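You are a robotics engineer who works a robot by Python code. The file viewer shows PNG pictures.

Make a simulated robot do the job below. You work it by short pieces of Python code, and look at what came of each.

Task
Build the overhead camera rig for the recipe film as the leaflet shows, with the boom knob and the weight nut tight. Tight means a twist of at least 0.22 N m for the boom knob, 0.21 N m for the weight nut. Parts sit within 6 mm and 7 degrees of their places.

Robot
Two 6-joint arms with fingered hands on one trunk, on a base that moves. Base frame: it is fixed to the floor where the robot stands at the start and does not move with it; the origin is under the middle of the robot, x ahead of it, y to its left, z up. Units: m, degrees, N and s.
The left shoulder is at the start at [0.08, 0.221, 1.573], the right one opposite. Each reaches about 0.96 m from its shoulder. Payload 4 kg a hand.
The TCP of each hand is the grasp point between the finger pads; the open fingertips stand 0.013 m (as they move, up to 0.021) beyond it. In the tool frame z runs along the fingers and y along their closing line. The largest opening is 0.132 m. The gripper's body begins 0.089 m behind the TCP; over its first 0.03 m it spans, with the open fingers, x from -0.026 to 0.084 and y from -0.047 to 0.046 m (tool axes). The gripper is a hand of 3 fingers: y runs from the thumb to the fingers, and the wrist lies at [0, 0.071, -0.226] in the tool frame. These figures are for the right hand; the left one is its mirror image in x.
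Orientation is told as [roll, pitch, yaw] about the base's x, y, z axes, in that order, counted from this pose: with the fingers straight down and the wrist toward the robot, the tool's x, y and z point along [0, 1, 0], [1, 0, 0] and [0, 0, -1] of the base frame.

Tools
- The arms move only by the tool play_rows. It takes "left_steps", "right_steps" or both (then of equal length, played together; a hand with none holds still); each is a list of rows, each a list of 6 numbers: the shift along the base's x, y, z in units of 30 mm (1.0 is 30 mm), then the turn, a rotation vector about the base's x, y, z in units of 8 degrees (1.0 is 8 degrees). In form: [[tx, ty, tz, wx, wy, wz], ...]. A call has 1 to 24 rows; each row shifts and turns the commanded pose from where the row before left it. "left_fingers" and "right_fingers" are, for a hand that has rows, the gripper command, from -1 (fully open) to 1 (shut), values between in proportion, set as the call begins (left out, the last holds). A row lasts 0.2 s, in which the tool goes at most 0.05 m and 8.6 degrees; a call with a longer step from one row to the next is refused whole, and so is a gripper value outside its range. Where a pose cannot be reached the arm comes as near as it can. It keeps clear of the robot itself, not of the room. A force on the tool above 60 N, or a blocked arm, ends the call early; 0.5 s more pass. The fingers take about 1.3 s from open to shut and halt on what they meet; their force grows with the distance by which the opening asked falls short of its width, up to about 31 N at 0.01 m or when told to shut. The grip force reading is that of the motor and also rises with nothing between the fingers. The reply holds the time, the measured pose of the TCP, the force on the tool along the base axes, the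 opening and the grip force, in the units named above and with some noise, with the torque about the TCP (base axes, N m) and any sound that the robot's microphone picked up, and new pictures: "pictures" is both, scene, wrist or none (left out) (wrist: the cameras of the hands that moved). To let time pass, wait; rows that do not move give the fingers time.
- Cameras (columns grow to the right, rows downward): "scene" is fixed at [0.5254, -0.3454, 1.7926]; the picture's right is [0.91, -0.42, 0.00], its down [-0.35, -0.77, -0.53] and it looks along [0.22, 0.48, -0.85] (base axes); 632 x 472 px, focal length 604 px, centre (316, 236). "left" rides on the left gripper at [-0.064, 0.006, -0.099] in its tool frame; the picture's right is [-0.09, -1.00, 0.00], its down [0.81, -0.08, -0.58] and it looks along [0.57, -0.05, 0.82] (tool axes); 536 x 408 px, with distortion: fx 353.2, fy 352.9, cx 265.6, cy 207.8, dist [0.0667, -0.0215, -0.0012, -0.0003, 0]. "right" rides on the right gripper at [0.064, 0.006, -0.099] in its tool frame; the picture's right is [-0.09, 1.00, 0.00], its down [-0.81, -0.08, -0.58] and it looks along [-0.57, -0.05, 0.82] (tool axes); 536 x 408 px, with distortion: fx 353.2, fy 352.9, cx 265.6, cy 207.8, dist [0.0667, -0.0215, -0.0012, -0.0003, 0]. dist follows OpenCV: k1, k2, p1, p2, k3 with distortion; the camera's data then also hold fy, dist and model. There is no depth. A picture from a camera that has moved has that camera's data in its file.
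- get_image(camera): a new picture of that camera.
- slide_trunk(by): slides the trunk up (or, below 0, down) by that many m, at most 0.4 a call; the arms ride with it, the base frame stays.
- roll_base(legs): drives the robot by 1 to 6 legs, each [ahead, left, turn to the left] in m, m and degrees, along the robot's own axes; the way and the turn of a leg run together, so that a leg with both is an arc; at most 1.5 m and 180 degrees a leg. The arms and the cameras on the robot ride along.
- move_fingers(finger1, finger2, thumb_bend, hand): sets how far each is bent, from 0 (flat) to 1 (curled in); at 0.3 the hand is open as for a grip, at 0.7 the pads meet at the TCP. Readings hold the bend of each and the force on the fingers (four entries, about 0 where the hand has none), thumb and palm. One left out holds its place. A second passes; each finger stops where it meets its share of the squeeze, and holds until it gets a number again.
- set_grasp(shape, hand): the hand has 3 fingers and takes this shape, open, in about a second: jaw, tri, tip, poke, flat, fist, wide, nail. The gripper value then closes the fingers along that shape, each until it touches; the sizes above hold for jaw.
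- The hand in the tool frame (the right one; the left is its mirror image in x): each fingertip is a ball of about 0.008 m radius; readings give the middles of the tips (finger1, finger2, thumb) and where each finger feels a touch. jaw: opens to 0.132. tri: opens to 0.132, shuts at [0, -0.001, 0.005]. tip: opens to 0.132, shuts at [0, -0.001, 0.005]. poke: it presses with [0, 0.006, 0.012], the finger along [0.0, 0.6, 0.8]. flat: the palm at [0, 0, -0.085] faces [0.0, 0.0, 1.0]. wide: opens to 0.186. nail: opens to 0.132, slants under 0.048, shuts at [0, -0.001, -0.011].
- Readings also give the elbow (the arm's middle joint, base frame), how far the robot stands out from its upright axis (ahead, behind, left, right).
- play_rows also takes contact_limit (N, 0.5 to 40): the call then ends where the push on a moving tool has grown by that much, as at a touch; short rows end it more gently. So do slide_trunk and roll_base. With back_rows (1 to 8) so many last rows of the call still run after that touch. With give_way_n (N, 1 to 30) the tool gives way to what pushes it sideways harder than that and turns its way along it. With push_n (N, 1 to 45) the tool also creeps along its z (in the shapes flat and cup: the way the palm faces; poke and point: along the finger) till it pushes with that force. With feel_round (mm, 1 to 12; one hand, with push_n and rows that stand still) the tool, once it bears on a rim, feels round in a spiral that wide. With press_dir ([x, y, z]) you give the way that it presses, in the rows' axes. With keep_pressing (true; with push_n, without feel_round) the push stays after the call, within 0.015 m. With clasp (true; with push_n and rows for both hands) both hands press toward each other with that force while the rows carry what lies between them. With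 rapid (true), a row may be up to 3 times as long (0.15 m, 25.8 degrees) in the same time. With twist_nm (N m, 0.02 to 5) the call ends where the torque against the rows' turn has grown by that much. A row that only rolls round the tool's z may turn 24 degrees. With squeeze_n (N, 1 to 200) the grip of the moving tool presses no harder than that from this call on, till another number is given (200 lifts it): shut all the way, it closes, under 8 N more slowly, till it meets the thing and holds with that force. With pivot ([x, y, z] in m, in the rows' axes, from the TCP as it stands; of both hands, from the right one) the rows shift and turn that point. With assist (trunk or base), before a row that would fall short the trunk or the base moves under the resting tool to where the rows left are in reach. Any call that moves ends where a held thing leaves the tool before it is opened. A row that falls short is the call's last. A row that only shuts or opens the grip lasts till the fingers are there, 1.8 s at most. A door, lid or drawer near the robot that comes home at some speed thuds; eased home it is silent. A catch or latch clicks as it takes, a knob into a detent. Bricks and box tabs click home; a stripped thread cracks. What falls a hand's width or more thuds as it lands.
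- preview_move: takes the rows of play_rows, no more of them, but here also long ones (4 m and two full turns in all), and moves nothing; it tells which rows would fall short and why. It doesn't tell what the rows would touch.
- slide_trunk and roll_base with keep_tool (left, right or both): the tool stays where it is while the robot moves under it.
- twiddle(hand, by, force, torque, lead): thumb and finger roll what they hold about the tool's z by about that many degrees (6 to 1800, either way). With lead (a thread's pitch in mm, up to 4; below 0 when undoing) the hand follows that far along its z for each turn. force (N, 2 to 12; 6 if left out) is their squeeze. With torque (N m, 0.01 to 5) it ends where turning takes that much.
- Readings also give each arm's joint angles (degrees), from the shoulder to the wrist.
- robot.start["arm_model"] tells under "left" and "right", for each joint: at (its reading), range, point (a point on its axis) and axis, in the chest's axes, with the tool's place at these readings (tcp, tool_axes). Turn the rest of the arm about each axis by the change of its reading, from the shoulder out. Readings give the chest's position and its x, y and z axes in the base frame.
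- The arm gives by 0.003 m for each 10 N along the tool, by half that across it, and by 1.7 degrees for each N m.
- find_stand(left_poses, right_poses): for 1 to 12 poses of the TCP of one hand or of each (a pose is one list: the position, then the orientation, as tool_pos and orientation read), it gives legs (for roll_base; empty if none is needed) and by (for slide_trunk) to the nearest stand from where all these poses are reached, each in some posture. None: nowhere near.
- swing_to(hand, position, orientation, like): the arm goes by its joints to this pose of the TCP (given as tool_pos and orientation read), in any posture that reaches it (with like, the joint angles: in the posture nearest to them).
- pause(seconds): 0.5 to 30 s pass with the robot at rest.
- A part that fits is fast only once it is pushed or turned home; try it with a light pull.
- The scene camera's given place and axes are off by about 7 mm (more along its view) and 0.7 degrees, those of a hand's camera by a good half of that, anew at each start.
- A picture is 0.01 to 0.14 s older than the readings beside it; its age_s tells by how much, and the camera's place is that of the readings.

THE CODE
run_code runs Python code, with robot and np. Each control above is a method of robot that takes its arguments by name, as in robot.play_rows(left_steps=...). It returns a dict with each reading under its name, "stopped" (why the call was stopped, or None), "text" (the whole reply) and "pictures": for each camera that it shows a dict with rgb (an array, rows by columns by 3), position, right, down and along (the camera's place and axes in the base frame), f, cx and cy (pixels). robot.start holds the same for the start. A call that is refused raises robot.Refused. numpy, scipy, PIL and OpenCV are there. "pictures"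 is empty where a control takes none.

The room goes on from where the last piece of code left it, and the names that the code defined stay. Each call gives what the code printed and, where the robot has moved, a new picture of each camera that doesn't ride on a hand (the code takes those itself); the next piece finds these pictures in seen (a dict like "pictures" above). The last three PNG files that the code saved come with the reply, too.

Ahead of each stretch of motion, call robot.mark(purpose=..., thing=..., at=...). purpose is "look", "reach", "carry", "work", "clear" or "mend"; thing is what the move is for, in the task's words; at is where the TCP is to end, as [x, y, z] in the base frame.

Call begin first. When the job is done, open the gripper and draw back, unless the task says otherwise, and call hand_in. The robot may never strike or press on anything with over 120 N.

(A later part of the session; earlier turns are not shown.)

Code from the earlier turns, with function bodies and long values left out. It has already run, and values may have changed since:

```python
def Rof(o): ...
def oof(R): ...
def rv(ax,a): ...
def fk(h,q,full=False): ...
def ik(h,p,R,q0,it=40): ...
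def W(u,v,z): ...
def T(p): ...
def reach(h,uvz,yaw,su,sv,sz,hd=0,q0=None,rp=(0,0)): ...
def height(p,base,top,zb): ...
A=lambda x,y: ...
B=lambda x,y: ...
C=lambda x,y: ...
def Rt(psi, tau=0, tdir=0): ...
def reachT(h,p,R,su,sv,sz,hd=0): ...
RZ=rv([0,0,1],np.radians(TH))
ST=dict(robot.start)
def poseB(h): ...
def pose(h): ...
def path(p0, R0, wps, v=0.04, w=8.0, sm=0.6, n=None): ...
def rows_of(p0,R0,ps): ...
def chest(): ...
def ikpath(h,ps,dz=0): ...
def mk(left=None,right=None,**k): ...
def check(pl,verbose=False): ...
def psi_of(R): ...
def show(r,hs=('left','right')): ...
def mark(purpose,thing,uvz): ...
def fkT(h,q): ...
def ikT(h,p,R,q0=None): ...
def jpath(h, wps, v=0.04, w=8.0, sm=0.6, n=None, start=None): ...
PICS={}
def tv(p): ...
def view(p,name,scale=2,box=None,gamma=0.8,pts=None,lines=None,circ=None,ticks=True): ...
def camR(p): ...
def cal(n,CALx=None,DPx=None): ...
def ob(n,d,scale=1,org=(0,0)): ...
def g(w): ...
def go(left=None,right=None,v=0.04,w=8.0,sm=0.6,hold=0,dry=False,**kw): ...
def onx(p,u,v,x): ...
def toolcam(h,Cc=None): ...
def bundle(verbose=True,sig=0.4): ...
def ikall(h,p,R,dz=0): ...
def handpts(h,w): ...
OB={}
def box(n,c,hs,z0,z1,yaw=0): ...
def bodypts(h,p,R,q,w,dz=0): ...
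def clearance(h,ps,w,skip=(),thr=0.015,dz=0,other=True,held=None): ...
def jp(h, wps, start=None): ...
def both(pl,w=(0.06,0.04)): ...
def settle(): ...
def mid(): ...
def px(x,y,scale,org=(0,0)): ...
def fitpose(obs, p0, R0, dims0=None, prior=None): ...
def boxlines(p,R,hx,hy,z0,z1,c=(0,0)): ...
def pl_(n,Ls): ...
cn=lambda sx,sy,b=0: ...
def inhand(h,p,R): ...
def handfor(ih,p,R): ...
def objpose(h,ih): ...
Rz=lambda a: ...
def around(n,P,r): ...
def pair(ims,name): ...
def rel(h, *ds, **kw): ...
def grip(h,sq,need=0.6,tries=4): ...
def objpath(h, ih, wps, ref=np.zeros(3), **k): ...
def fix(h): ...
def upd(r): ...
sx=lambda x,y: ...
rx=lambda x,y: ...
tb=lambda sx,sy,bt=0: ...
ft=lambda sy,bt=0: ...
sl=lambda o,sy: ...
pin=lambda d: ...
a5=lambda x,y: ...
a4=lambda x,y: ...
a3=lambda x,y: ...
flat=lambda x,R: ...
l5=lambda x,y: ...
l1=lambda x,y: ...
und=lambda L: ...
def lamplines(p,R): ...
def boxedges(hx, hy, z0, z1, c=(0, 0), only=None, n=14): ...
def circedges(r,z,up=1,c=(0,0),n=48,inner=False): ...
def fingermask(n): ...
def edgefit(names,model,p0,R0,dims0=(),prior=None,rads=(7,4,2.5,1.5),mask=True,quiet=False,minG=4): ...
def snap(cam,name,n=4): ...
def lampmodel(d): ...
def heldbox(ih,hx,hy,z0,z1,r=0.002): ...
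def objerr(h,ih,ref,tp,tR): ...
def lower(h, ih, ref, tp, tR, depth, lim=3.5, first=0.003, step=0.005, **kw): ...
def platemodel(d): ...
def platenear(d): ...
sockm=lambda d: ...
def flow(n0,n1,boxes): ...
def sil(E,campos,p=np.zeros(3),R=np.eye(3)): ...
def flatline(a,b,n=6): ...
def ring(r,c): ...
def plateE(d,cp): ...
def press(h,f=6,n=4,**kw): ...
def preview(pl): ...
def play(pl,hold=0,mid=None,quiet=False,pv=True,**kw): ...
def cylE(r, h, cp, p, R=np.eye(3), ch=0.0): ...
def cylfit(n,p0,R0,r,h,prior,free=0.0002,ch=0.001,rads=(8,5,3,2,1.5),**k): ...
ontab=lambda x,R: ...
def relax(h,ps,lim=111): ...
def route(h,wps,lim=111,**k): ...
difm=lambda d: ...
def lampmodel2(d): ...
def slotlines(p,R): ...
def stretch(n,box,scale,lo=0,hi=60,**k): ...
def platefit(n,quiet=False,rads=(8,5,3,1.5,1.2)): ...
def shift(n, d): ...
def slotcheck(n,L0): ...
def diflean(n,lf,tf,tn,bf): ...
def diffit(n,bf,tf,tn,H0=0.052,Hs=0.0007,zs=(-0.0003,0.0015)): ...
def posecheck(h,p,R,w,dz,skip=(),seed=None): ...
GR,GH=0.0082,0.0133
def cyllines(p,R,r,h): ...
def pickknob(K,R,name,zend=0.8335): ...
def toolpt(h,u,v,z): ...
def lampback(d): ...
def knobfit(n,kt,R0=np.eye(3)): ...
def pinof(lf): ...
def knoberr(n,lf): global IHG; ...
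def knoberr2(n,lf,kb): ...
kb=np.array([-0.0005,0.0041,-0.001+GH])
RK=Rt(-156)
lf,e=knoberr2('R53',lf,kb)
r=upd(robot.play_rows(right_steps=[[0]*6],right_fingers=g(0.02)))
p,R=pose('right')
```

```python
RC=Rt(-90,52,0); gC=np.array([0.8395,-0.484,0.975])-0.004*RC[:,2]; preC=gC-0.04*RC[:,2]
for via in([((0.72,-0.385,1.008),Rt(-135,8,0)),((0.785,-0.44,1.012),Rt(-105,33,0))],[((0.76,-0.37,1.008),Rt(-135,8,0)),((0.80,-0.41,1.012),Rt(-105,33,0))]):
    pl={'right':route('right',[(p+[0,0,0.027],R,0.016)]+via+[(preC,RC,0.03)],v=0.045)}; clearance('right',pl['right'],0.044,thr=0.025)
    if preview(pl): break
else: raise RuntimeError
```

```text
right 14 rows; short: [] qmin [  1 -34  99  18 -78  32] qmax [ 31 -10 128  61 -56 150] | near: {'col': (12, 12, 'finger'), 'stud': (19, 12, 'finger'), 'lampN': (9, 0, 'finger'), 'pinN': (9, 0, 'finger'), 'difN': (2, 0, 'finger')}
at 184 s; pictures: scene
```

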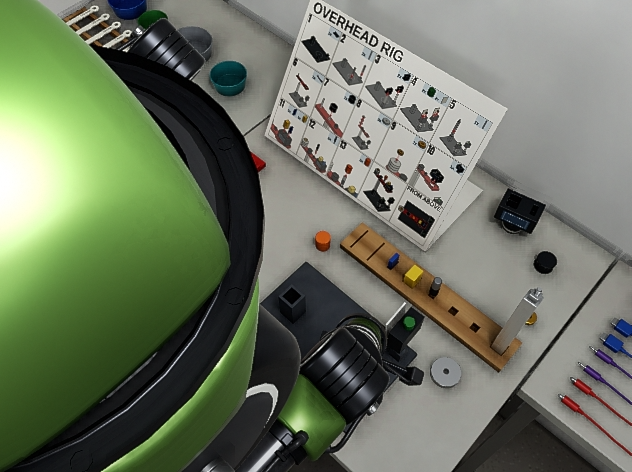

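```python
mark('reach','column',gC)
r=play(pl,hold=1,pv=False); settle(); snap('right','R54',8); snap('scene','S54',12)
Ls=boxlines(np.array([0.8395,-0.484,0]),Rz(0.2),0.011,0.011,0.8365,1.024)
view(PICS['R54'],'a.png',2.2,lines=pl_('R54',Ls),gamma=0.7)
pair([view(PICS['S1'],None,14,(515,280,555,320),gamma=0.7),view(PICS['L1'],None,10,(55,270,105,320),gamma=0.7),view(PICS['S54'],None,5,(320,295,440,420),gamma=0.55)],'b.png')
```

```text
t=187.2 right uvz [ 0.8055 -0.4832  1.0033] psi -89.9 z [ 0.785  0.002 -0.619] F [ 0.  -0.2 -0.5] M [0.01 0.01 0.01] w 0.0201 gf 0.2 ff [0.2, 0.0, 0.0, 0.0, 0.0, 0.1] q [ 31 -11 100  61 -79  32]
  > right joints allow a turn about the tool's z of: [100.0, -230.0]
at 188 s; pictures: scene, a.png, b.png
```

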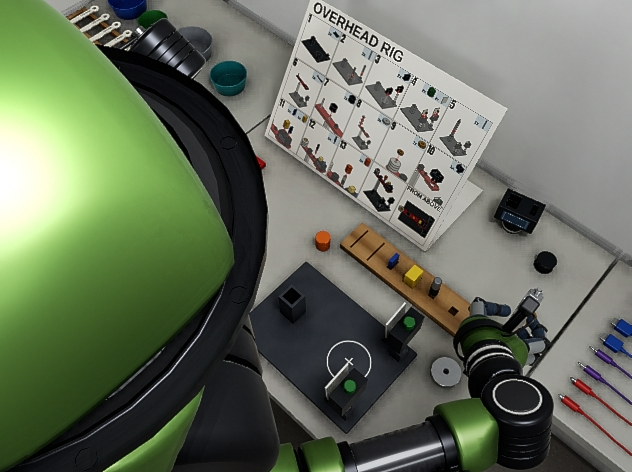

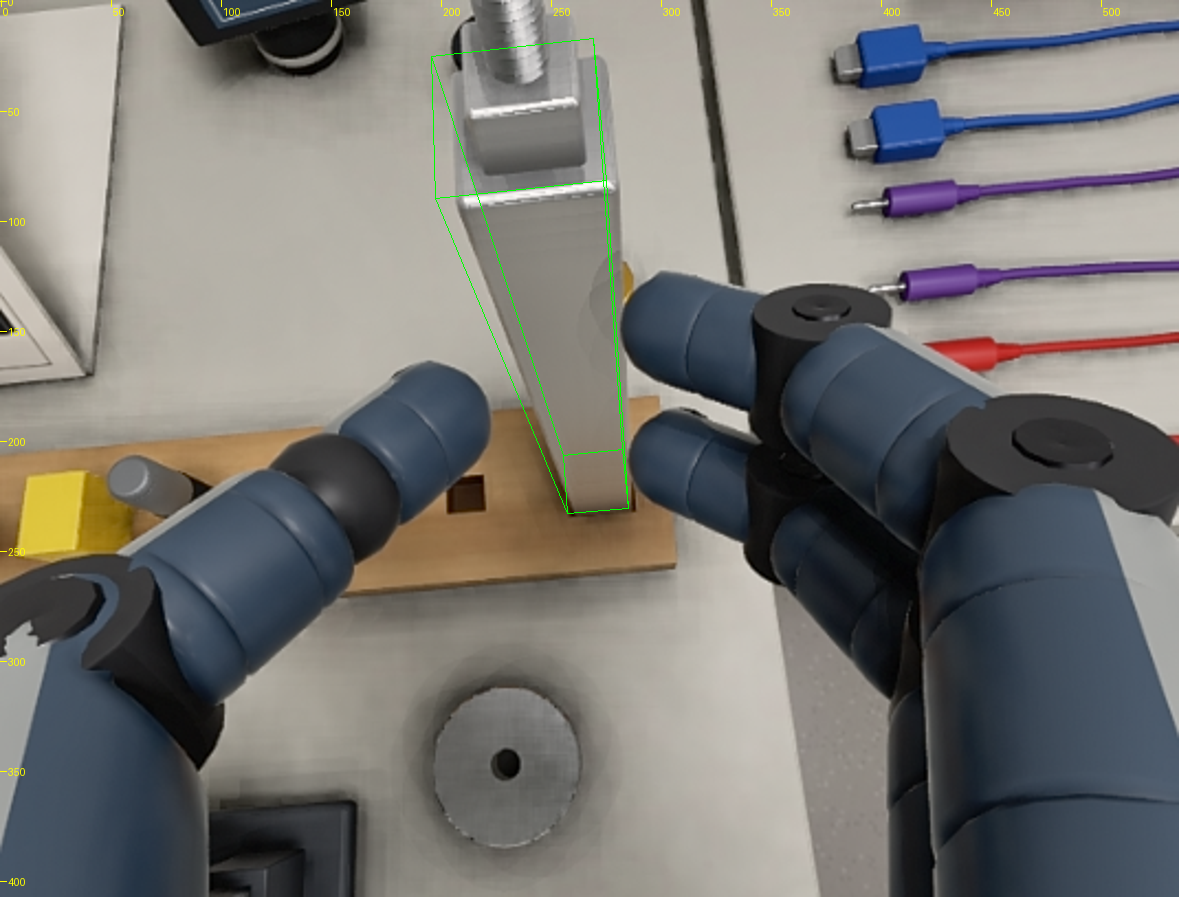

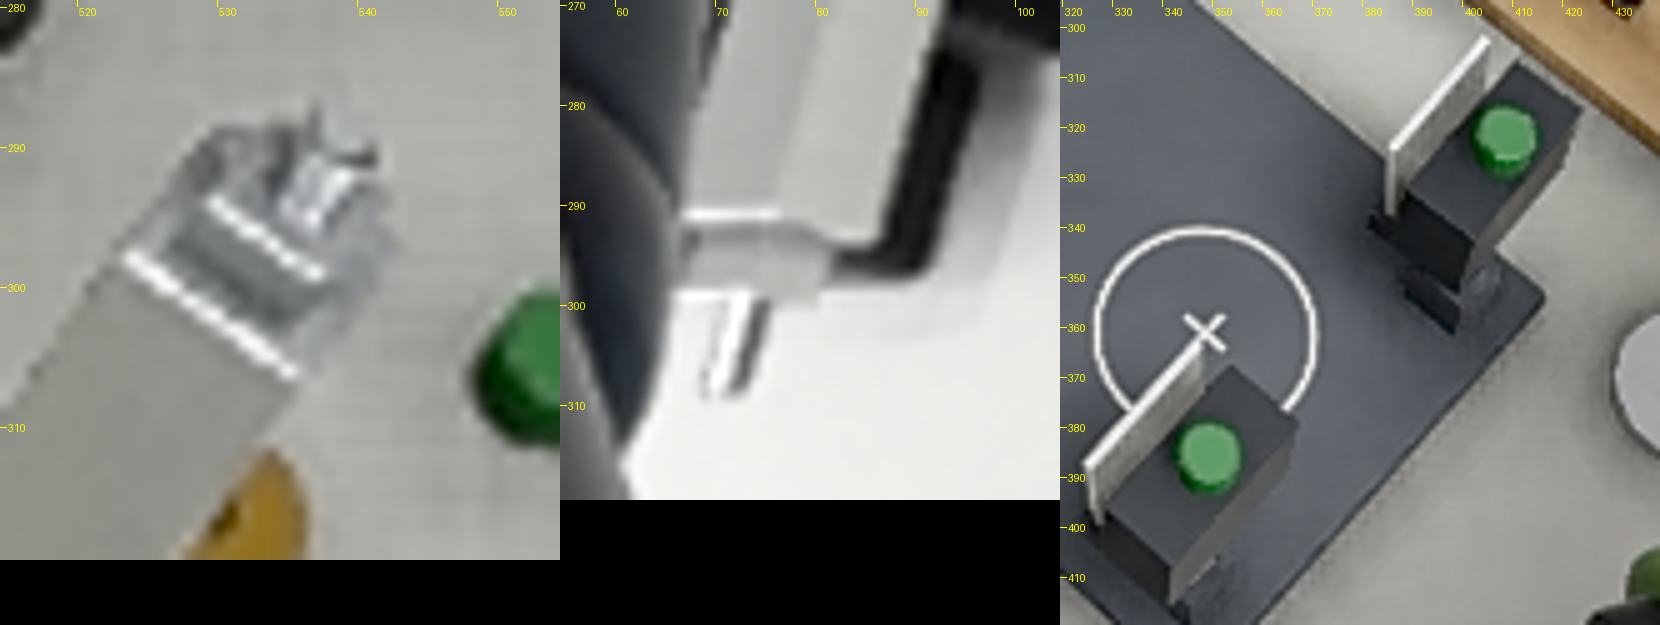

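```python
def colE(hw,L=0.18):
    E=boxedges(hw,hw,-L,0,n=20); return [E[10],E[11],E[2],E[1],E[3]]
a=edgefit('R54',lambda d:colE(d[0]),np.array([0.8395,-0.486,1.0225]),Rz(0.2),[0.0107],prior=lambda x,R:[R[0,2]/0.005,R[1,2]/0.005,x[5]/0.02,(x[2]-1.0225)/0.001,(x[6]-0.0107)/0.0004],rads=(6,4,2.5,1.5))
view(PICS['R54'],'a.png',3,(180,0,320,250),lines=pl_('R54',boxlines(a[0],a[1],a[2][0],a[2][0],-0.186,0)+boxlines(a[0],a[1],0.0075,0.0075,0,0.01)),gamma=0.8)
CW=a[2][0]; colp=a[0]
```

```text
['R54'] pos [ 0.8401 -0.486   1.0225] moved [ 0.6  0.  -0. ] yaw 0.4 tilt [ 0.2 -0.1] dims [0.0107] n [87] rms 0.26 sd [0.8 0.1 1. ] [0.1 0.2 0.3]
at 188 s; pictures: a.png
```

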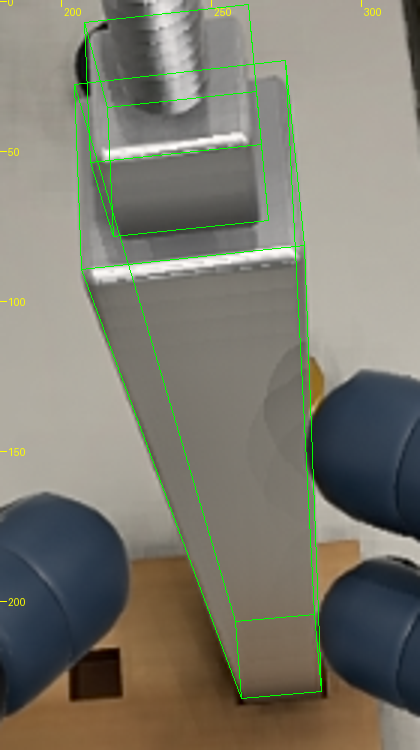

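```python
RC=Rt(-90,55,0); gC=np.array([0.839,-0.486,0.975])-0.0042*RC[:,2]
r=upd(robot.play_rows(right_steps=[[0]*6],right_fingers=g(0.042)))
r=go(right=[(gC,RC)],v=0.015,sm=0.5,hold=1,quiet=True); settle(); print(pose('right')[0]-gC); snap('right','R55',8)
def colE2(hw,z1=-0.0,L=0.18):
    E=boxedges(hw,hw,-L,z1,n=30); return [E[10],E[11]]
a=edgefit('R55',lambda d:colE2(0.0106),np.array([0.839,-0.486,1.0225]),Rz(0.2),prior=lambda x,R:[R[0,2]/0.003,R[1,2]/0.005,x[5]/0.005,(x[2]-1.0225)/0.001],rads=(8,5,2.5,1.5))
view(PICS['R55'],'a.png',2,lines=pl_('R55',boxlines(a[0],a[1],0.0106,0.0106,-0.186,0)),gamma=0.8)
t,S=pose('right'); print('tips rel column',np.array(ST['right_fingertips'])@S.T+t-a[0])
```

```text
[0.0009 0.0025 0.0017]
['R55'] pos [ 0.8399 -0.4851  1.0225] moved [0.9 0.9 0. ] yaw 0.2 tilt [-0.1 -0. ] dims [] n [60] rms 0.18 sd [0.2 0.1 1. ] [0.1 0.1 0.3]
tips rel column [[ 0.0073 -0.0274 -0.0367]
 [-0.0058 -0.0275 -0.0554]
 [ 0.0004  0.0317 -0.0455]]
at 191 s; pictures: scene, a.png
```

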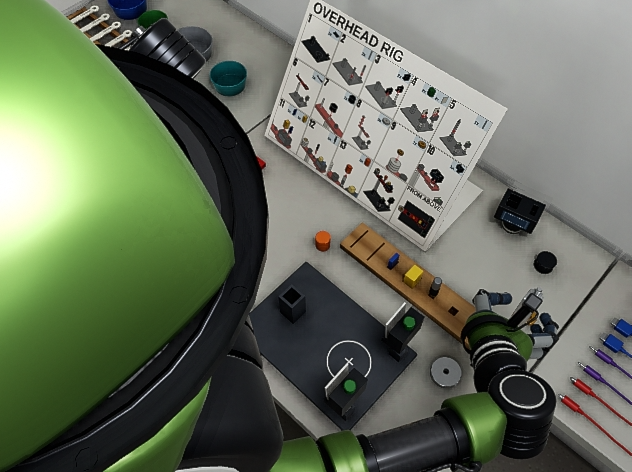

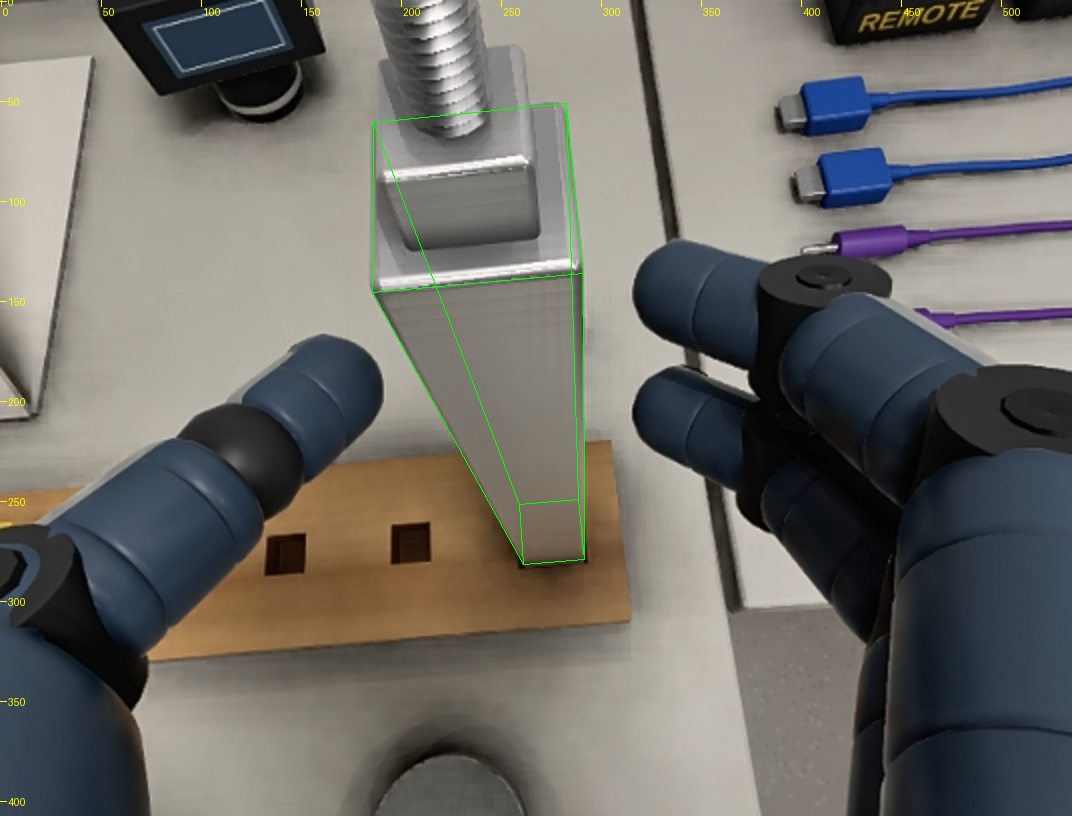

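```python
r=rel('right',(-0.0007,-0.0018,0),(0,0,0)); ok=grip('right',22); colp=a[0]; IHC=inhand('right',a[0],a[1])
assert ok
mark('carry','column',(0.649,-0.19,0.985)); OB.pop('col'); OB.pop('stud')
cb=np.array([0,0,-0.2]); SC=np.array([0.6492,-0.1895,0.8956])
p,R=pose('right')
pl=mk(right=[(p+[0,0,0.035],R,0.018),(p+[-0.004,0.01,0.088],R,0.03),(np.array([0.80,-0.33,p[2]+0.095]),R),(np.array([0.70,-0.215,p[2]+0.095]),R),(np.array([0.6492-0.0035+0.012,-0.1895,p[2]+0.089]),R,0.03)])
hb=heldbox(IHC,0.0106,0.0106,-0.2,0); clearance('right',pl['right'][3:],0.02,thr=0.025,held=hb)
r=play(pl,hold=1); settle(); n='R56'; snap('right',n,8); d=platefit(n); shift(n,d)
def colE3(hw=0.0106,L=0.2):
    E=boxedges(hw,hw,-L,0,n=24); return [E[10],E[11],E[2],E[1],E[3],E[0]]+[boxedges(hw,hw,-L,0,n=8)[6]]
a=edgefit(n,lambda d:colE3(),*objpose('right',IHC),rads=(10,6,3,1.5))
view(PICS[n],'a.png',2.2,lines=pl_(n,boxlines(a[0],a[1],0.0106,0.0106,-0.2,0)+boxlines(SC,Rz(0.1),0.0115,0.0115,0,0)[:1]),gamma=0.6)
```

```text
t=191.4 right uvz [ 0.8361 -0.4854  0.9776] psi -89.8 z [ 0.822  0.002 -0.57 ] F [-0.2 -0.8  0.1] M [-0.01  0.    0.  ] w 0.0419 gf 0.0 ff [0.0, 0.0, 0.1, 0.0, 0.1, 0.0] q [ 29  -7  91  65 -74  25]
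  > right joints allow a turn about the tool's z of: [100.0, -230.0]
t=193.0 right uvz [ 0.8362 -0.4858  0.9772] psi -89.8 z [ 0.821  0.001 -0.57 ] F [0.9 0.4 0.3] M [-0.05 -0.01 -0.02] w 0.0191 gf 22.0 ff [10.2, 10.5, 0.0, 0.0, 20.3, 0.1] q [ 29  -7  91  65 -74  25]
  > right joints allow a turn about the tool's z of: [100.0, -230.0]
  > right_touch: [[0.0105, 0.0112, 0.0051], [-0.0121, 0.0124, 0.0057], [-0.0001, -0.0105, 0.0038]]
[[0.0118, 0.0178, 0.005], [-0.0124, 0.0169, 0.0051], [0.0, -0.0163, 0.003]]
right 12 rows; short: [] qmin [-50 -32 103  -8 -77  36] qmax [ 28  -8 124  62 -28 123] | near: {'sC': (14, 11, 'held')}
t=196.6 right uvz [ 0.6588 -0.1916  1.0691] psi -90.0 z [ 0.822 -0.001 -0.569] F [-0.  -0.9 -2.3] M [ 0.04  0.02 -0.02] w 0.0191 gf 22.1 ff [9.9, 10.5, 0.0, 0.1, 20.5, 0.0] q [-50 -32 124  -9 -28 124]
  > right joints allow a turn about the tool's z of: [0.0, -130.0]
  > right_touch: [[0.0118, 0.0121, 0.0044], [-0.0113, 0.0115, 0.0043], [0.0004, -0.0103, 0.0023]]
['R56'] pos [ 0.6502 -0.2633  0.832 ] moved [1.5 1.2 0. ] yaw 0.1 tilt [ 0. -0.] dims [] n [75] rms 0.12 sd [0.3 0.3 1.5] [0.  0.  0.1]
['R56'] pos [ 0.6605 -0.1922  1.1132] moved [-0.2  0.2 -1. ] yaw 3.3 tilt [-0.  -0.3] dims [] n [103] rms 0.41 sd [0.1 0.1 0.2] [0.1 0.  0.4]
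at 197 s; pictures: scene, a.png
```

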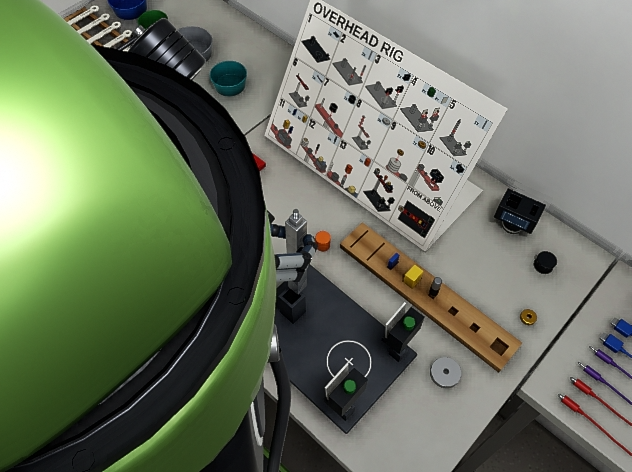

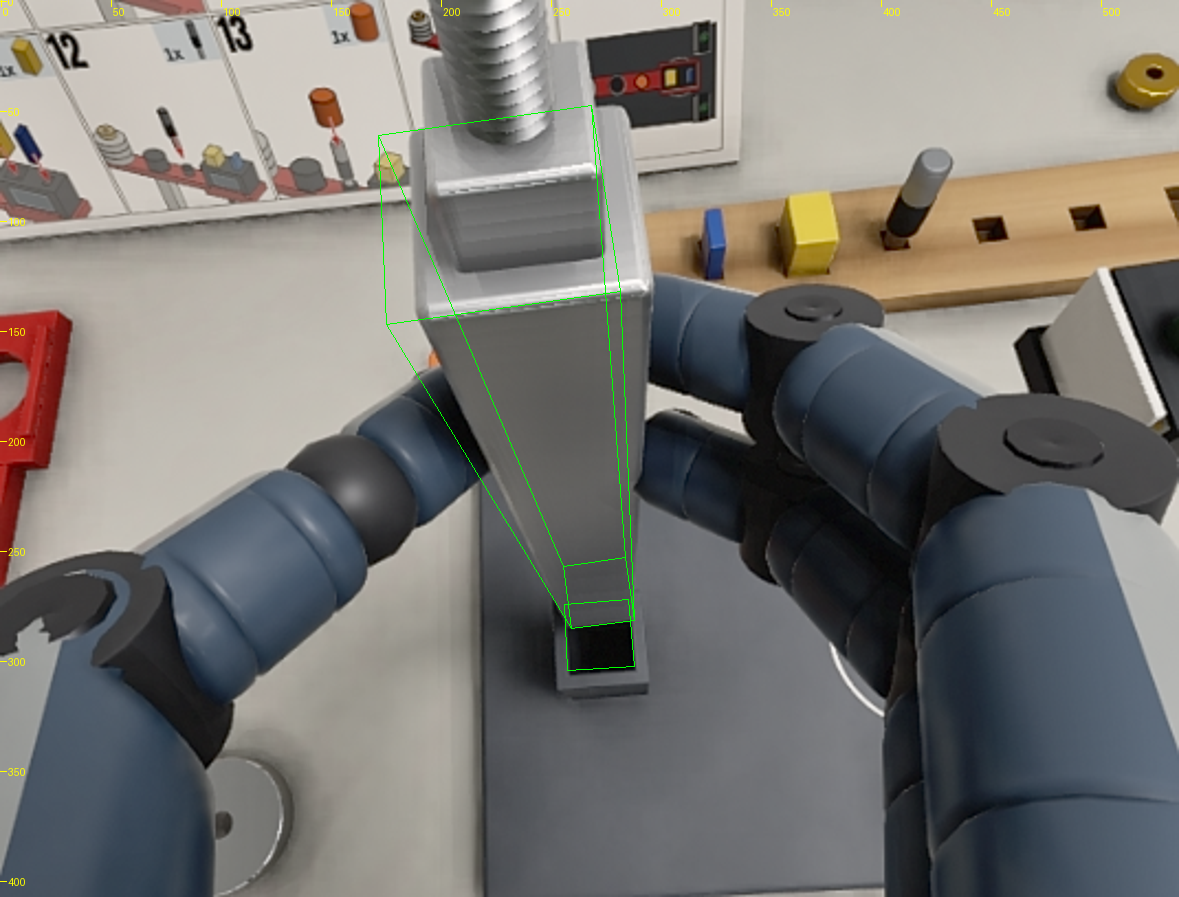

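```python
n='R56'; hw=0.0106
obs=[(n,(-hw,hw,0),px(419,319,2.2),1),(n,(-hw,-hw,0),px(654,291,2.2),1),(n,(hw,hw,0),px(411,132,2.2),1.5),(n,(hw,-hw,0),px(627,103,2.2),1.5),(n,(-hw,hw,-0.2),px(570,626,2.2),1),(n,(-hw,-hw,-0.2),px(634,621,2.2),1)]
p0,R0,_=fitpose(obs,*objpose('right',IHC))
a=edgefit(n,lambda d:colE3(),p0,R0,rads=(2.5,1.5))
sm_=lambda d:[(e[0],e[1],e[2],e[2]) for e in [boxedges(d[0],d[0],0,0,only=('top',))[i] for i in(1,2,3)]]
def sockfit(n): return edgefit(n,lambda d:[tuple(x[:8] if i!=1 else x for x in e) for i,e in enumerate(sm_(d))],SC,Rz(0.1),[0.0115],prior=lambda x,R:flat(x,R)+[(x[2]-0.8956)/0.0005,x[5]/0.005,(x[6]-0.0115)/0.0004],rads=(2.5,1.5),mask=False)
s_=sockfit(n); IHC=inhand('right',a[0],a[1]); print('foot',a[0]+a[1]@cb-s_[0])
snap('scene','S56',16)
Ls=boxlines(a[0],a[1],hw,hw,-0.2,0)+boxlines(s_[0],Rz(0.1),s_[2][0],s_[2][0],0,0)[:1]
pair([view(PICS[n],None,2.4,(170,30,320,330),lines=pl_(n,Ls),gamma=0.6),view(PICS[n],None,9,(240,255,305,325),lines=pl_(n,Ls),gamma=0.5),view(PICS['S56'],None,6,(270,200,325,325),lines=pl_('S56',Ls),gamma=0.6)],'a.png')
```

```text
pos [ 0.6604 -0.1954  1.1133] rotvec deg [ 1.2 -0.2  2.4] dims [] sd mm [0.4 0.1 0.5] deg [0.2 0.2 0.5] res 0.7
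['R56'] pos [ 0.6601 -0.1954  1.1142] moved [-0.3  0.   0.9] yaw 2.4 tilt [-0.1 -1.4] dims [] n [125] rms 0.30 sd [0.1 0.  0.1] [0.  0.  0.2]
['R56'] pos [ 0.6475 -0.1899  0.8956] moved [-1.7 -0.4 -0. ] yaw 0.1 tilt [-0.  0.] dims [0.0114] n [30] rms 0.06 sd [0.2 0.1 0.5] [0.1 0.1 0.3]
foot [ 0.0129 -0.0004  0.0186]
at 197 s; pictures: a.png
```

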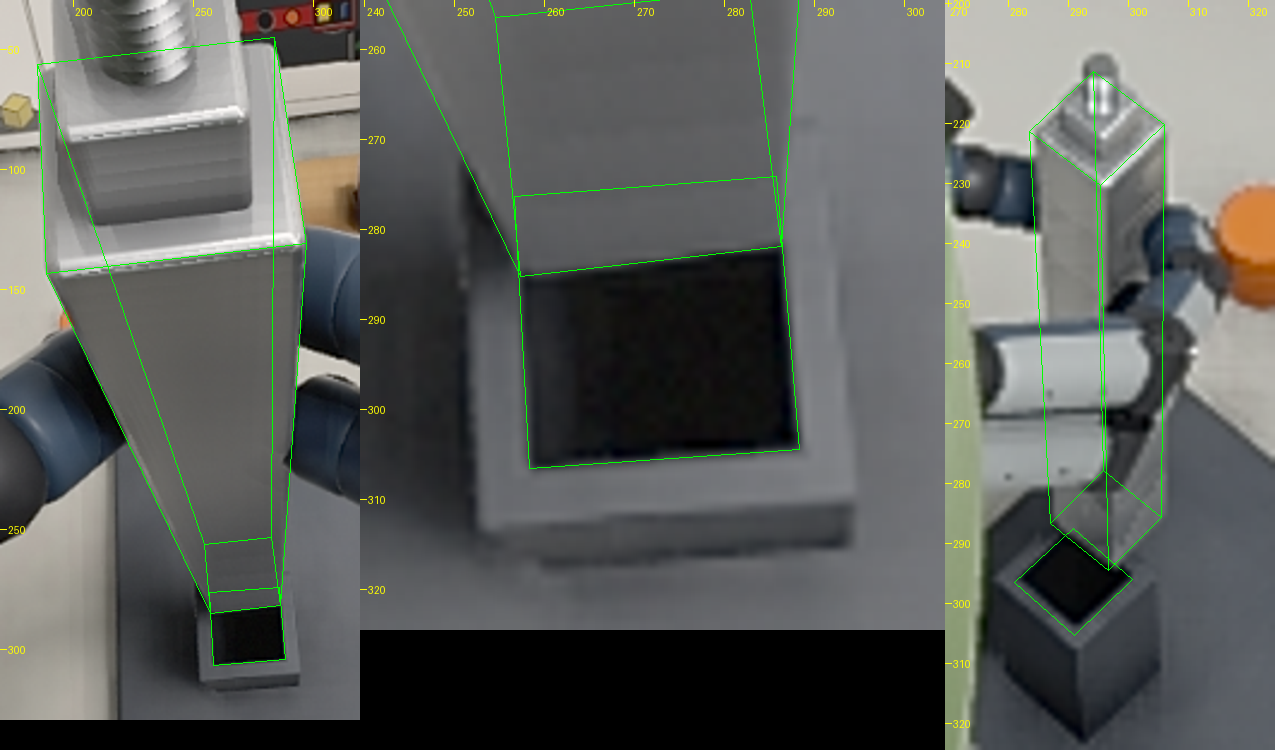

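```python
sock=s_[0]+[0.0003,0,0]
pl=objpath('right',IHC,[(sock+[0,0,0.004],Rz(0.1))],cb,v=0.008)
r=play(pl,hold=2); settle()
objerr('right',IHC,cb,sock,Rz(0.1))
snap('right','R57',6); snap('scene','S57',6)
p,R=objpose('right',IHC)
L=boxlines(p,R,0.0106,0.0106,-0.2,0)+boxlines(s_[0],s_[1],0.0114,0.0114,0,0)
b=around('R57',sock,45)
pair([view(PICS['R57'],None,7,b,gamma=0.6),view(PICS['R57'],None,7,b,gamma=0.6,lines=pl_('R57',L))],'a.png')
b=around('S57',sock,35)
pair([view(PICS['S57'],None,9,b,gamma=0.6),view(PICS['S57'],None,9,b,gamma=0.6,lines=pl_('S57',L))],'b.png')
view(PICS['R57'],'c.png',2,gamma=0.7,lines=pl_('R57',L))
```

```text
t=198.3 right uvz [ 0.6433 -0.1853  1.0536] psi -92.0 z [ 0.819 -0.043 -0.572] F [-0.4  0.7 -1.7] M [0.02 0.02 0.01] w 0.0189 gf 21.9 ff [10.0, 10.0, 0.0, 0.0, 20.0, 0.0] q [-57 -32 122 -26 -31 142]
  > right joints allow a turn about the tool's z of: [0.0, -120.0]
  > right_touch: [[0.0117, 0.0107, 0.0047], [-0.0131, 0.0119, 0.0047], [0.0001, -0.0107, 0.003]]
obj err mm [-1.6  3.4  3.4] deg [0.  0.1 0.3]
at 199 s; pictures: scene, a.png, b.png, c.png
```

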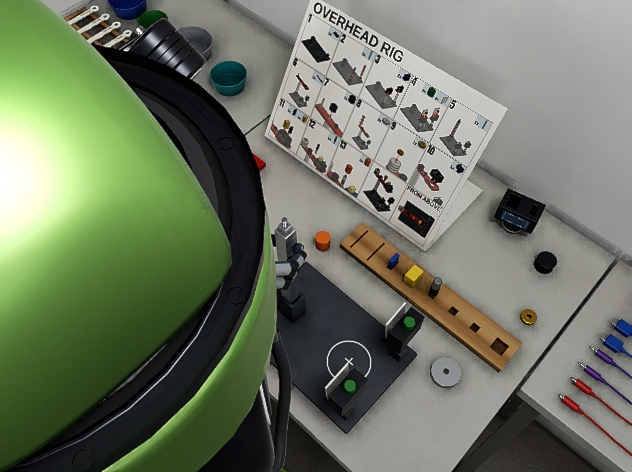

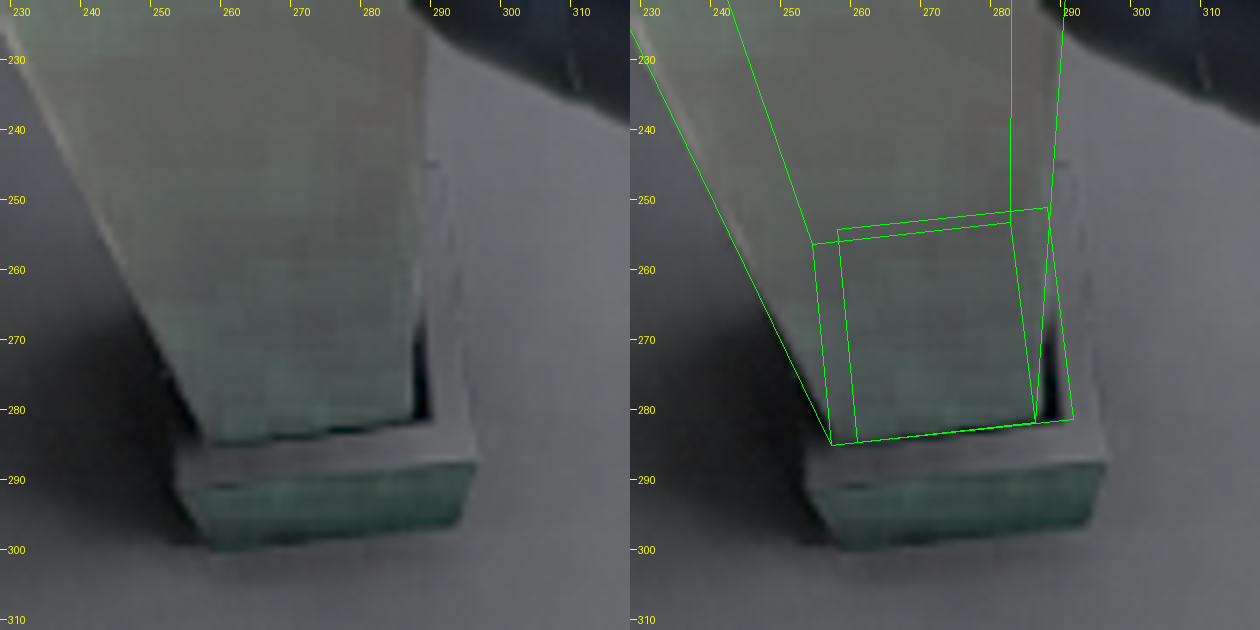

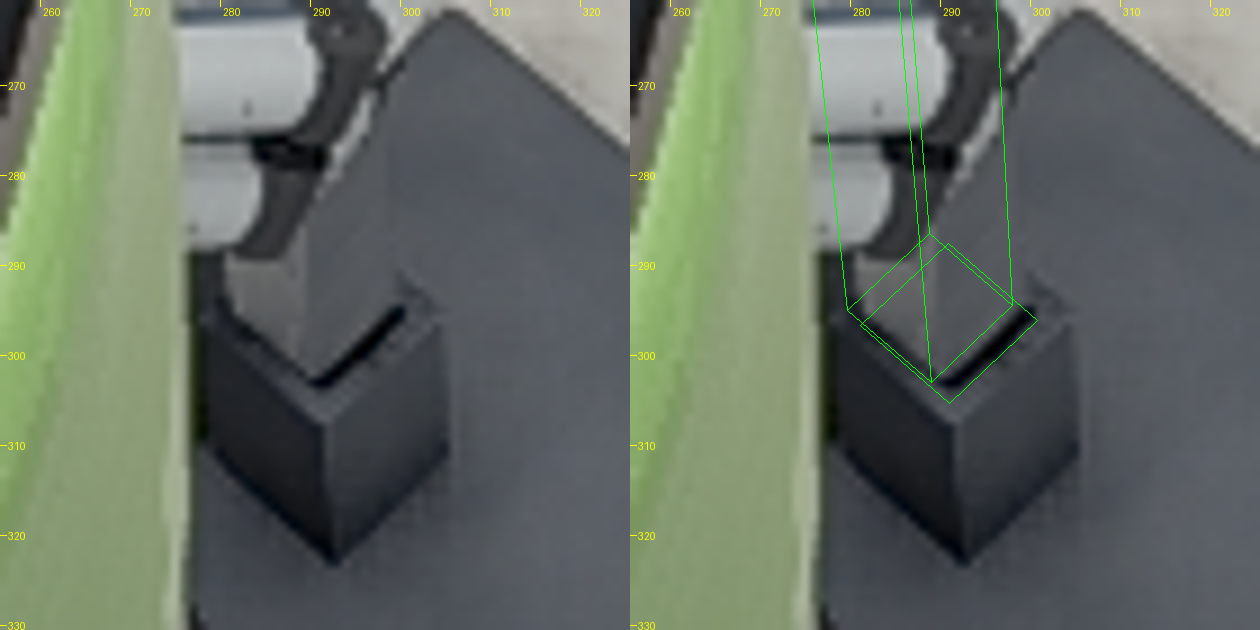

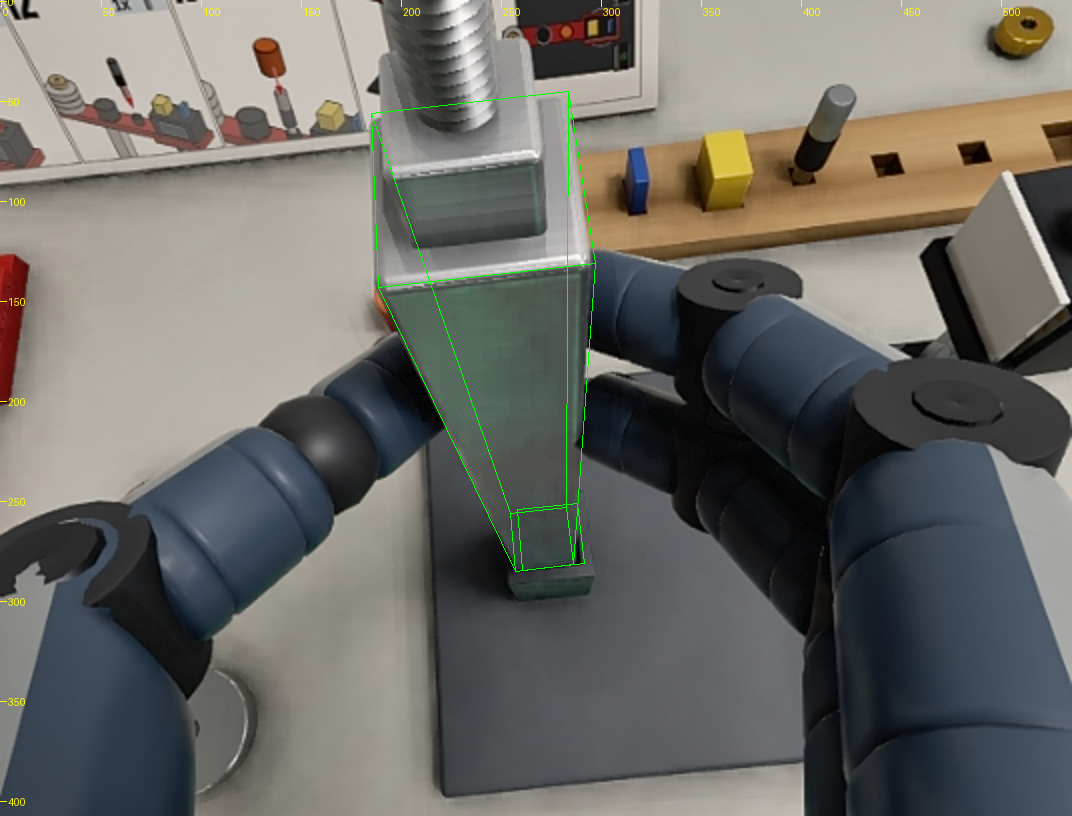

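```python
b=around('R57',sock,45); print(b)
p,R=objpose('right',IHC)
cf=edgefit('R57',lambda d:colE3(),p,R,prior=lambda x,R:[0],rads=(2.5,1.5))
# socket from hand-picked corners
o=b[:2]
obs=[('R57',lambda d:(-d[0],d[0],0),px(178,490,7,o)),('R57',lambda d:(-d[0],-d[0],0),px(477,460,7,o)),('R57',lambda d:(-d[1],-d[1],0),px(432,419,7,o)),('R57',lambda d:(d[0],-d[0],0),px(441,161,7,o))]
sf=fitpose(obs,sock,Rz(0.1),[0.0158,0.0114],prior=lambda x,R:flat(x,R)+[(x[2]-0.8956)/0.0003,x[5]/0.01,(x[7]-0.0114)/0.0003])
print('foot - socket',((cf[0]+cf[1]@cb-sf[0])*1000).round(1))
d=platefit('R57')
b2=around('R57',sock,28)
L=boxlines(cf[0],cf[1],0.0106,0.0106,-0.2,0)+boxlines(sf[0],sf[1],sf[2][1],sf[2][1],0,0)+boxlines(sf[0],sf[1],sf[2][0],sf[2][0],0,0)
pair([stretch('R57',b2,11,20,120),stretch('R57',b2,11,20,120,lines=pl_('R57',L))],'a.png')
```

```text
(229, 222, 319, 312)
['R57'] pos [ 0.6465 -0.1863  1.0989] moved [-0.   0.3 -0. ] yaw 0.0 tilt [0.2 0.3] dims [] n [125] rms 0.31 sd [0.1 0.  0.1] [0.  0.1 0.2]
pos [ 0.6477 -0.1886  0.8956] rotvec deg [-0.  -0.   0.1] dims [0.0158 0.0114] sd mm [0.2 0.2 0.3] deg [0.1 0.1 0.4] res 0.6
foot - socket [-1.8  1.4  3.3]
['R57'] pos [ 0.647  -0.2632  0.8321] moved [-1.7  1.3  0.1] yaw 0.1 tilt [0. 0.] dims [] n [91] rms 0.15 sd [0.2 0.3 1.5] [0. 0. 0.]
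at 199 s; pictures: a.png
```

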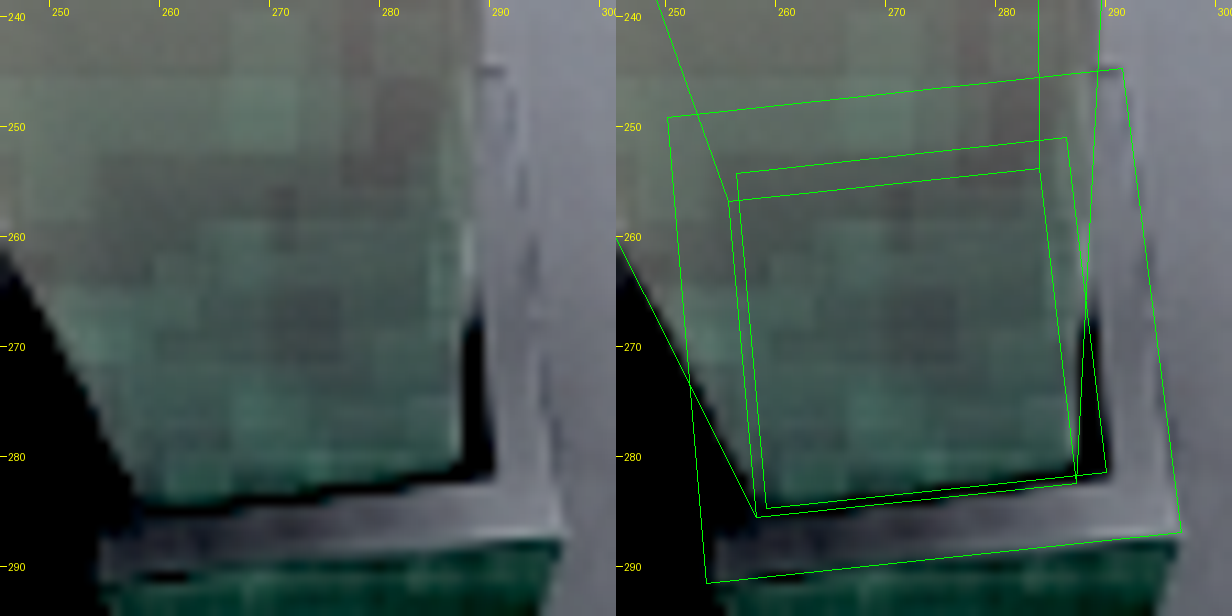

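```python
p0=pose('right')[0].copy()
r=rel('right',(0.0009,-0.0013,-0.001),(0,0,0),(0,0,-0.002),(0,0,-0.002),(0,0,-0.002),(0,0,-0.003),contact_limit=3)
print((pose('right')[0]-p0)*1000)
snap('right','R58',4)
b2=around('R58',sock,28)
stretch('R58',b2,11,20,120).save('a.png')
```

```text
t=200.7 right uvz [ 0.6456 -0.1878  1.0426] psi -91.9 z [ 0.819 -0.042 -0.572] F [ 0.4 -0.1 -1.1] M [0.04 0.01 0.03] w 0.0189 gf 22.0 ff [10.0, 10.2, 0.1, 0.1, 20.1, 0.0] q [-56 -32 120 -26 -29 142]
  > right joints allow a turn about the tool's z of: [0.0, -130.0]
  > right_touch: [[0.0114, 0.0108, 0.0054], [-0.012, 0.0124, 0.0045], [-0.0005, -0.0102, 0.0034]]
[  2.2724  -2.6568 -11.1012]
at 201 s; pictures: scene, a.png
```

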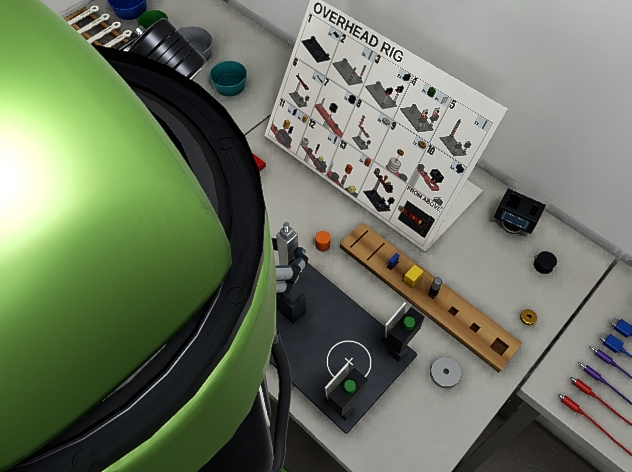

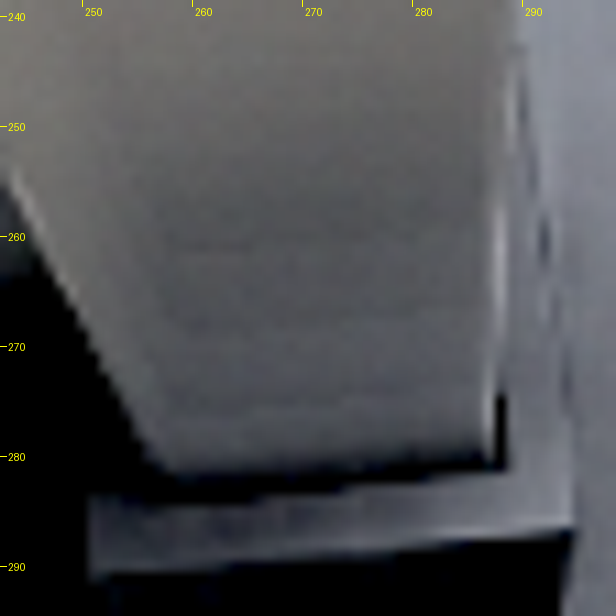

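```python
p,R=pose('right')
pl={'right':[(p+[0,0,-z],R) for z in np.r_[np.arange(1,11)*0.005,0.053,0.056,0.058,0.060,0.062]]}
clearance('right',pl['right'],0.02)
r=play(pl,contact_limit=7)
print(objpose('right',IHC)[0])
```

```text
right 15 rows; short: [] qmin [-56 -31 108 -35 -28 141] qmax [-55 -29 119 -25 -20 152] | near: {}
STOPPED: stopped in row 9 (right hand): the force on the tool changed by as much as was asked; the commanded pose now lies on the row's line, as far along as the tool got
t=202.9 right uvz [ 0.6455 -0.1869  1.0129] psi -91.8 z [ 0.819 -0.04  -0.573] F [ 1.  -1.4 -3.2] M [ 0.01 -0.    0.01] w 0.0189 gf 21.6 ff [10.0, 11.3, 0.1, 0.0, 20.3, 0.1] q [-57 -31 115 -30 -25 147]
  > right joints allow a turn about the tool's z of: [0.0, -150.0]
  > stopped in row 9 (right hand): the force on the tool changed by as much as was asked; the commanded pose now lies on the row's line, as far along as the tool got
  > right_touch: [[0.0121, 0.0111, 0.005], [-0.0124, 0.0106, 0.0039], [-0.0003, -0.0112, 0.0032]]
[ 0.6487 -0.1883  1.0581]
at 203 s; pictures: scene
```

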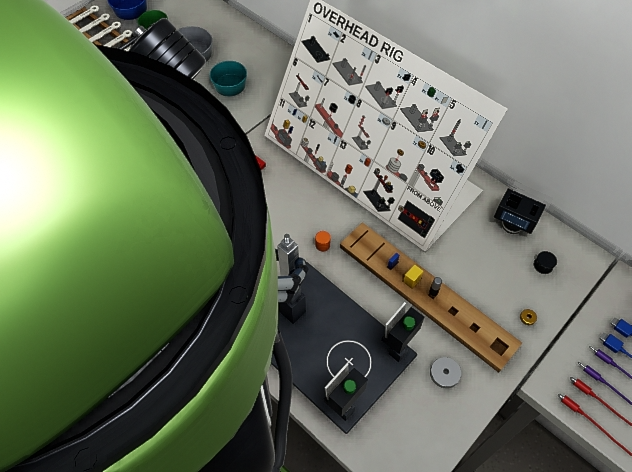

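```python
r=settle(); show(r,['right']); print(RZ.T@np.array(ST['right_mean force']))
snap('right','R59',6)
d=platefit('R59')
p,R=objpose('right',IHC)
cf=edgefit('R59',lambda d:colE3(L=0.15)[:6],p,R,prior=lambda x,R:[0],rads=(2.5,1.5))
print('col',cf[0]-d,'axis at rim',cf[0]-d+cf[1]@[0,0,-(cf[0][2]-0.8956)])
L=boxlines(cf[0],cf[1],0.0106,0.0106,-0.2,0)+boxlines(SC+d,Rz(0.1),0.0114,0.0114,0,0)
view(PICS['R59'],'c.png',2,gamma=0.7,lines=pl_('R59',L))
```

```text
t=203.4 right uvz [ 0.6452 -0.1869  1.0133] psi -91.8 z [ 0.819 -0.04  -0.572] F [-0.5 -1.  -2.1] M [0.01 0.02 0.03] w 0.0189 gf 21.6 ff [10.1, 11.2, 0.1, 0.1, 20.4, 0.0] q [-57 -31 115 -30 -25 148]
  > right_touch: [[0.0116, 0.0111, 0.0047], [-0.0122, 0.0111, 0.0041], [0.0002, -0.0106, 0.0032]]
[-0.0225 -1.1234 -2.65  ]
['R59'] pos [ 0.6481 -0.2641  0.833 ] moved [-0.6  0.4  1. ] yaw 0.1 tilt [-0.  0.] dims [] n [79] rms 0.13 sd [0.1 0.1 0.6] [0. 0. 0.]
['R59'] pos [ 0.6484 -0.1877  1.0585] moved [ 0.   0.6 -0. ] yaw 0.1 tilt [0.2 0.5] dims [] n [112] rms 0.27 sd [0.1 0.  0.1] [0.1 0.1 0.2]
col [ 0.649  -0.1882  1.0575] axis at rim [ 0.6484 -0.1895  0.8946]
at 203 s; pictures: scene, c.png
```

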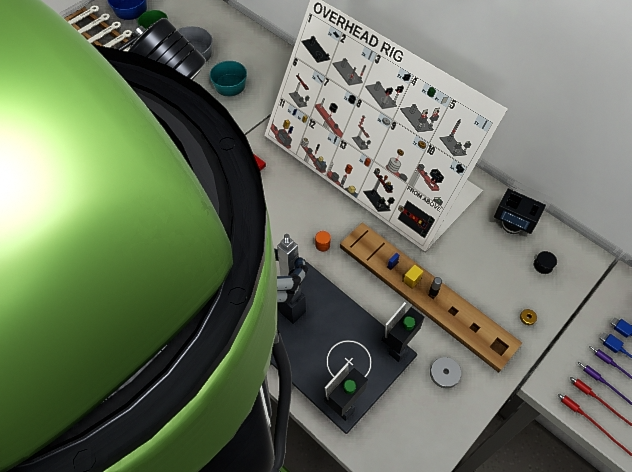

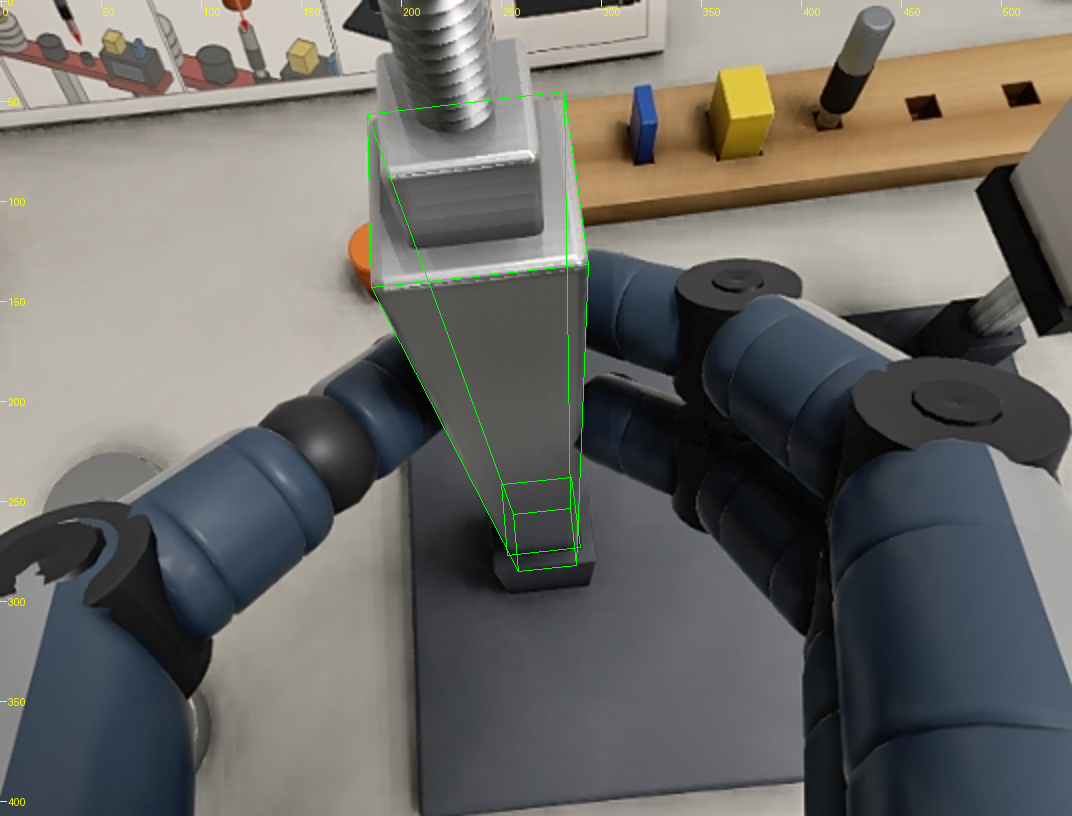

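```python
r=rel('right',(0,-0.0012,0),(0,-0.0002,-0.003),*[(0,0,-0.003)]*8,(0,0,-0.002),(0,0,-0.002),contact_limit=8)
print(objpose('right',IHC)[0])
```

```text
STOPPED: stopped in row 12 (right hand): the force on the tool changed by as much as was asked; the commanded pose now lies on the row's line, as far along as the tool got
t=206.5 right uvz [ 0.6461 -0.1879  0.9878] psi -91.7 z [ 0.822 -0.037 -0.569] F [ 0.7 -0.5  0.4] M [ 0.05 -0.01  0.02] w 0.0189 gf 22.4 ff [10.1, 11.3, 0.1, 0.0, 21.5, 0.0] q [-57 -30 110 -36 -21 153]
  > right joints allow a turn about the tool's z of: [0.0, 0.0]
  > stopped in row 12 (right hand): the force on the tool changed by as much as was asked; the commanded pose now lies on the row's line, as far along as the tool got
  > right_touch: [[0.0114, 0.0108, 0.0049], [-0.011, 0.0115, 0.0039], [-0.0003, -0.0111, 0.0043]]
[ 0.649  -0.1893  1.0331]
at 206 s; pictures: scene
```

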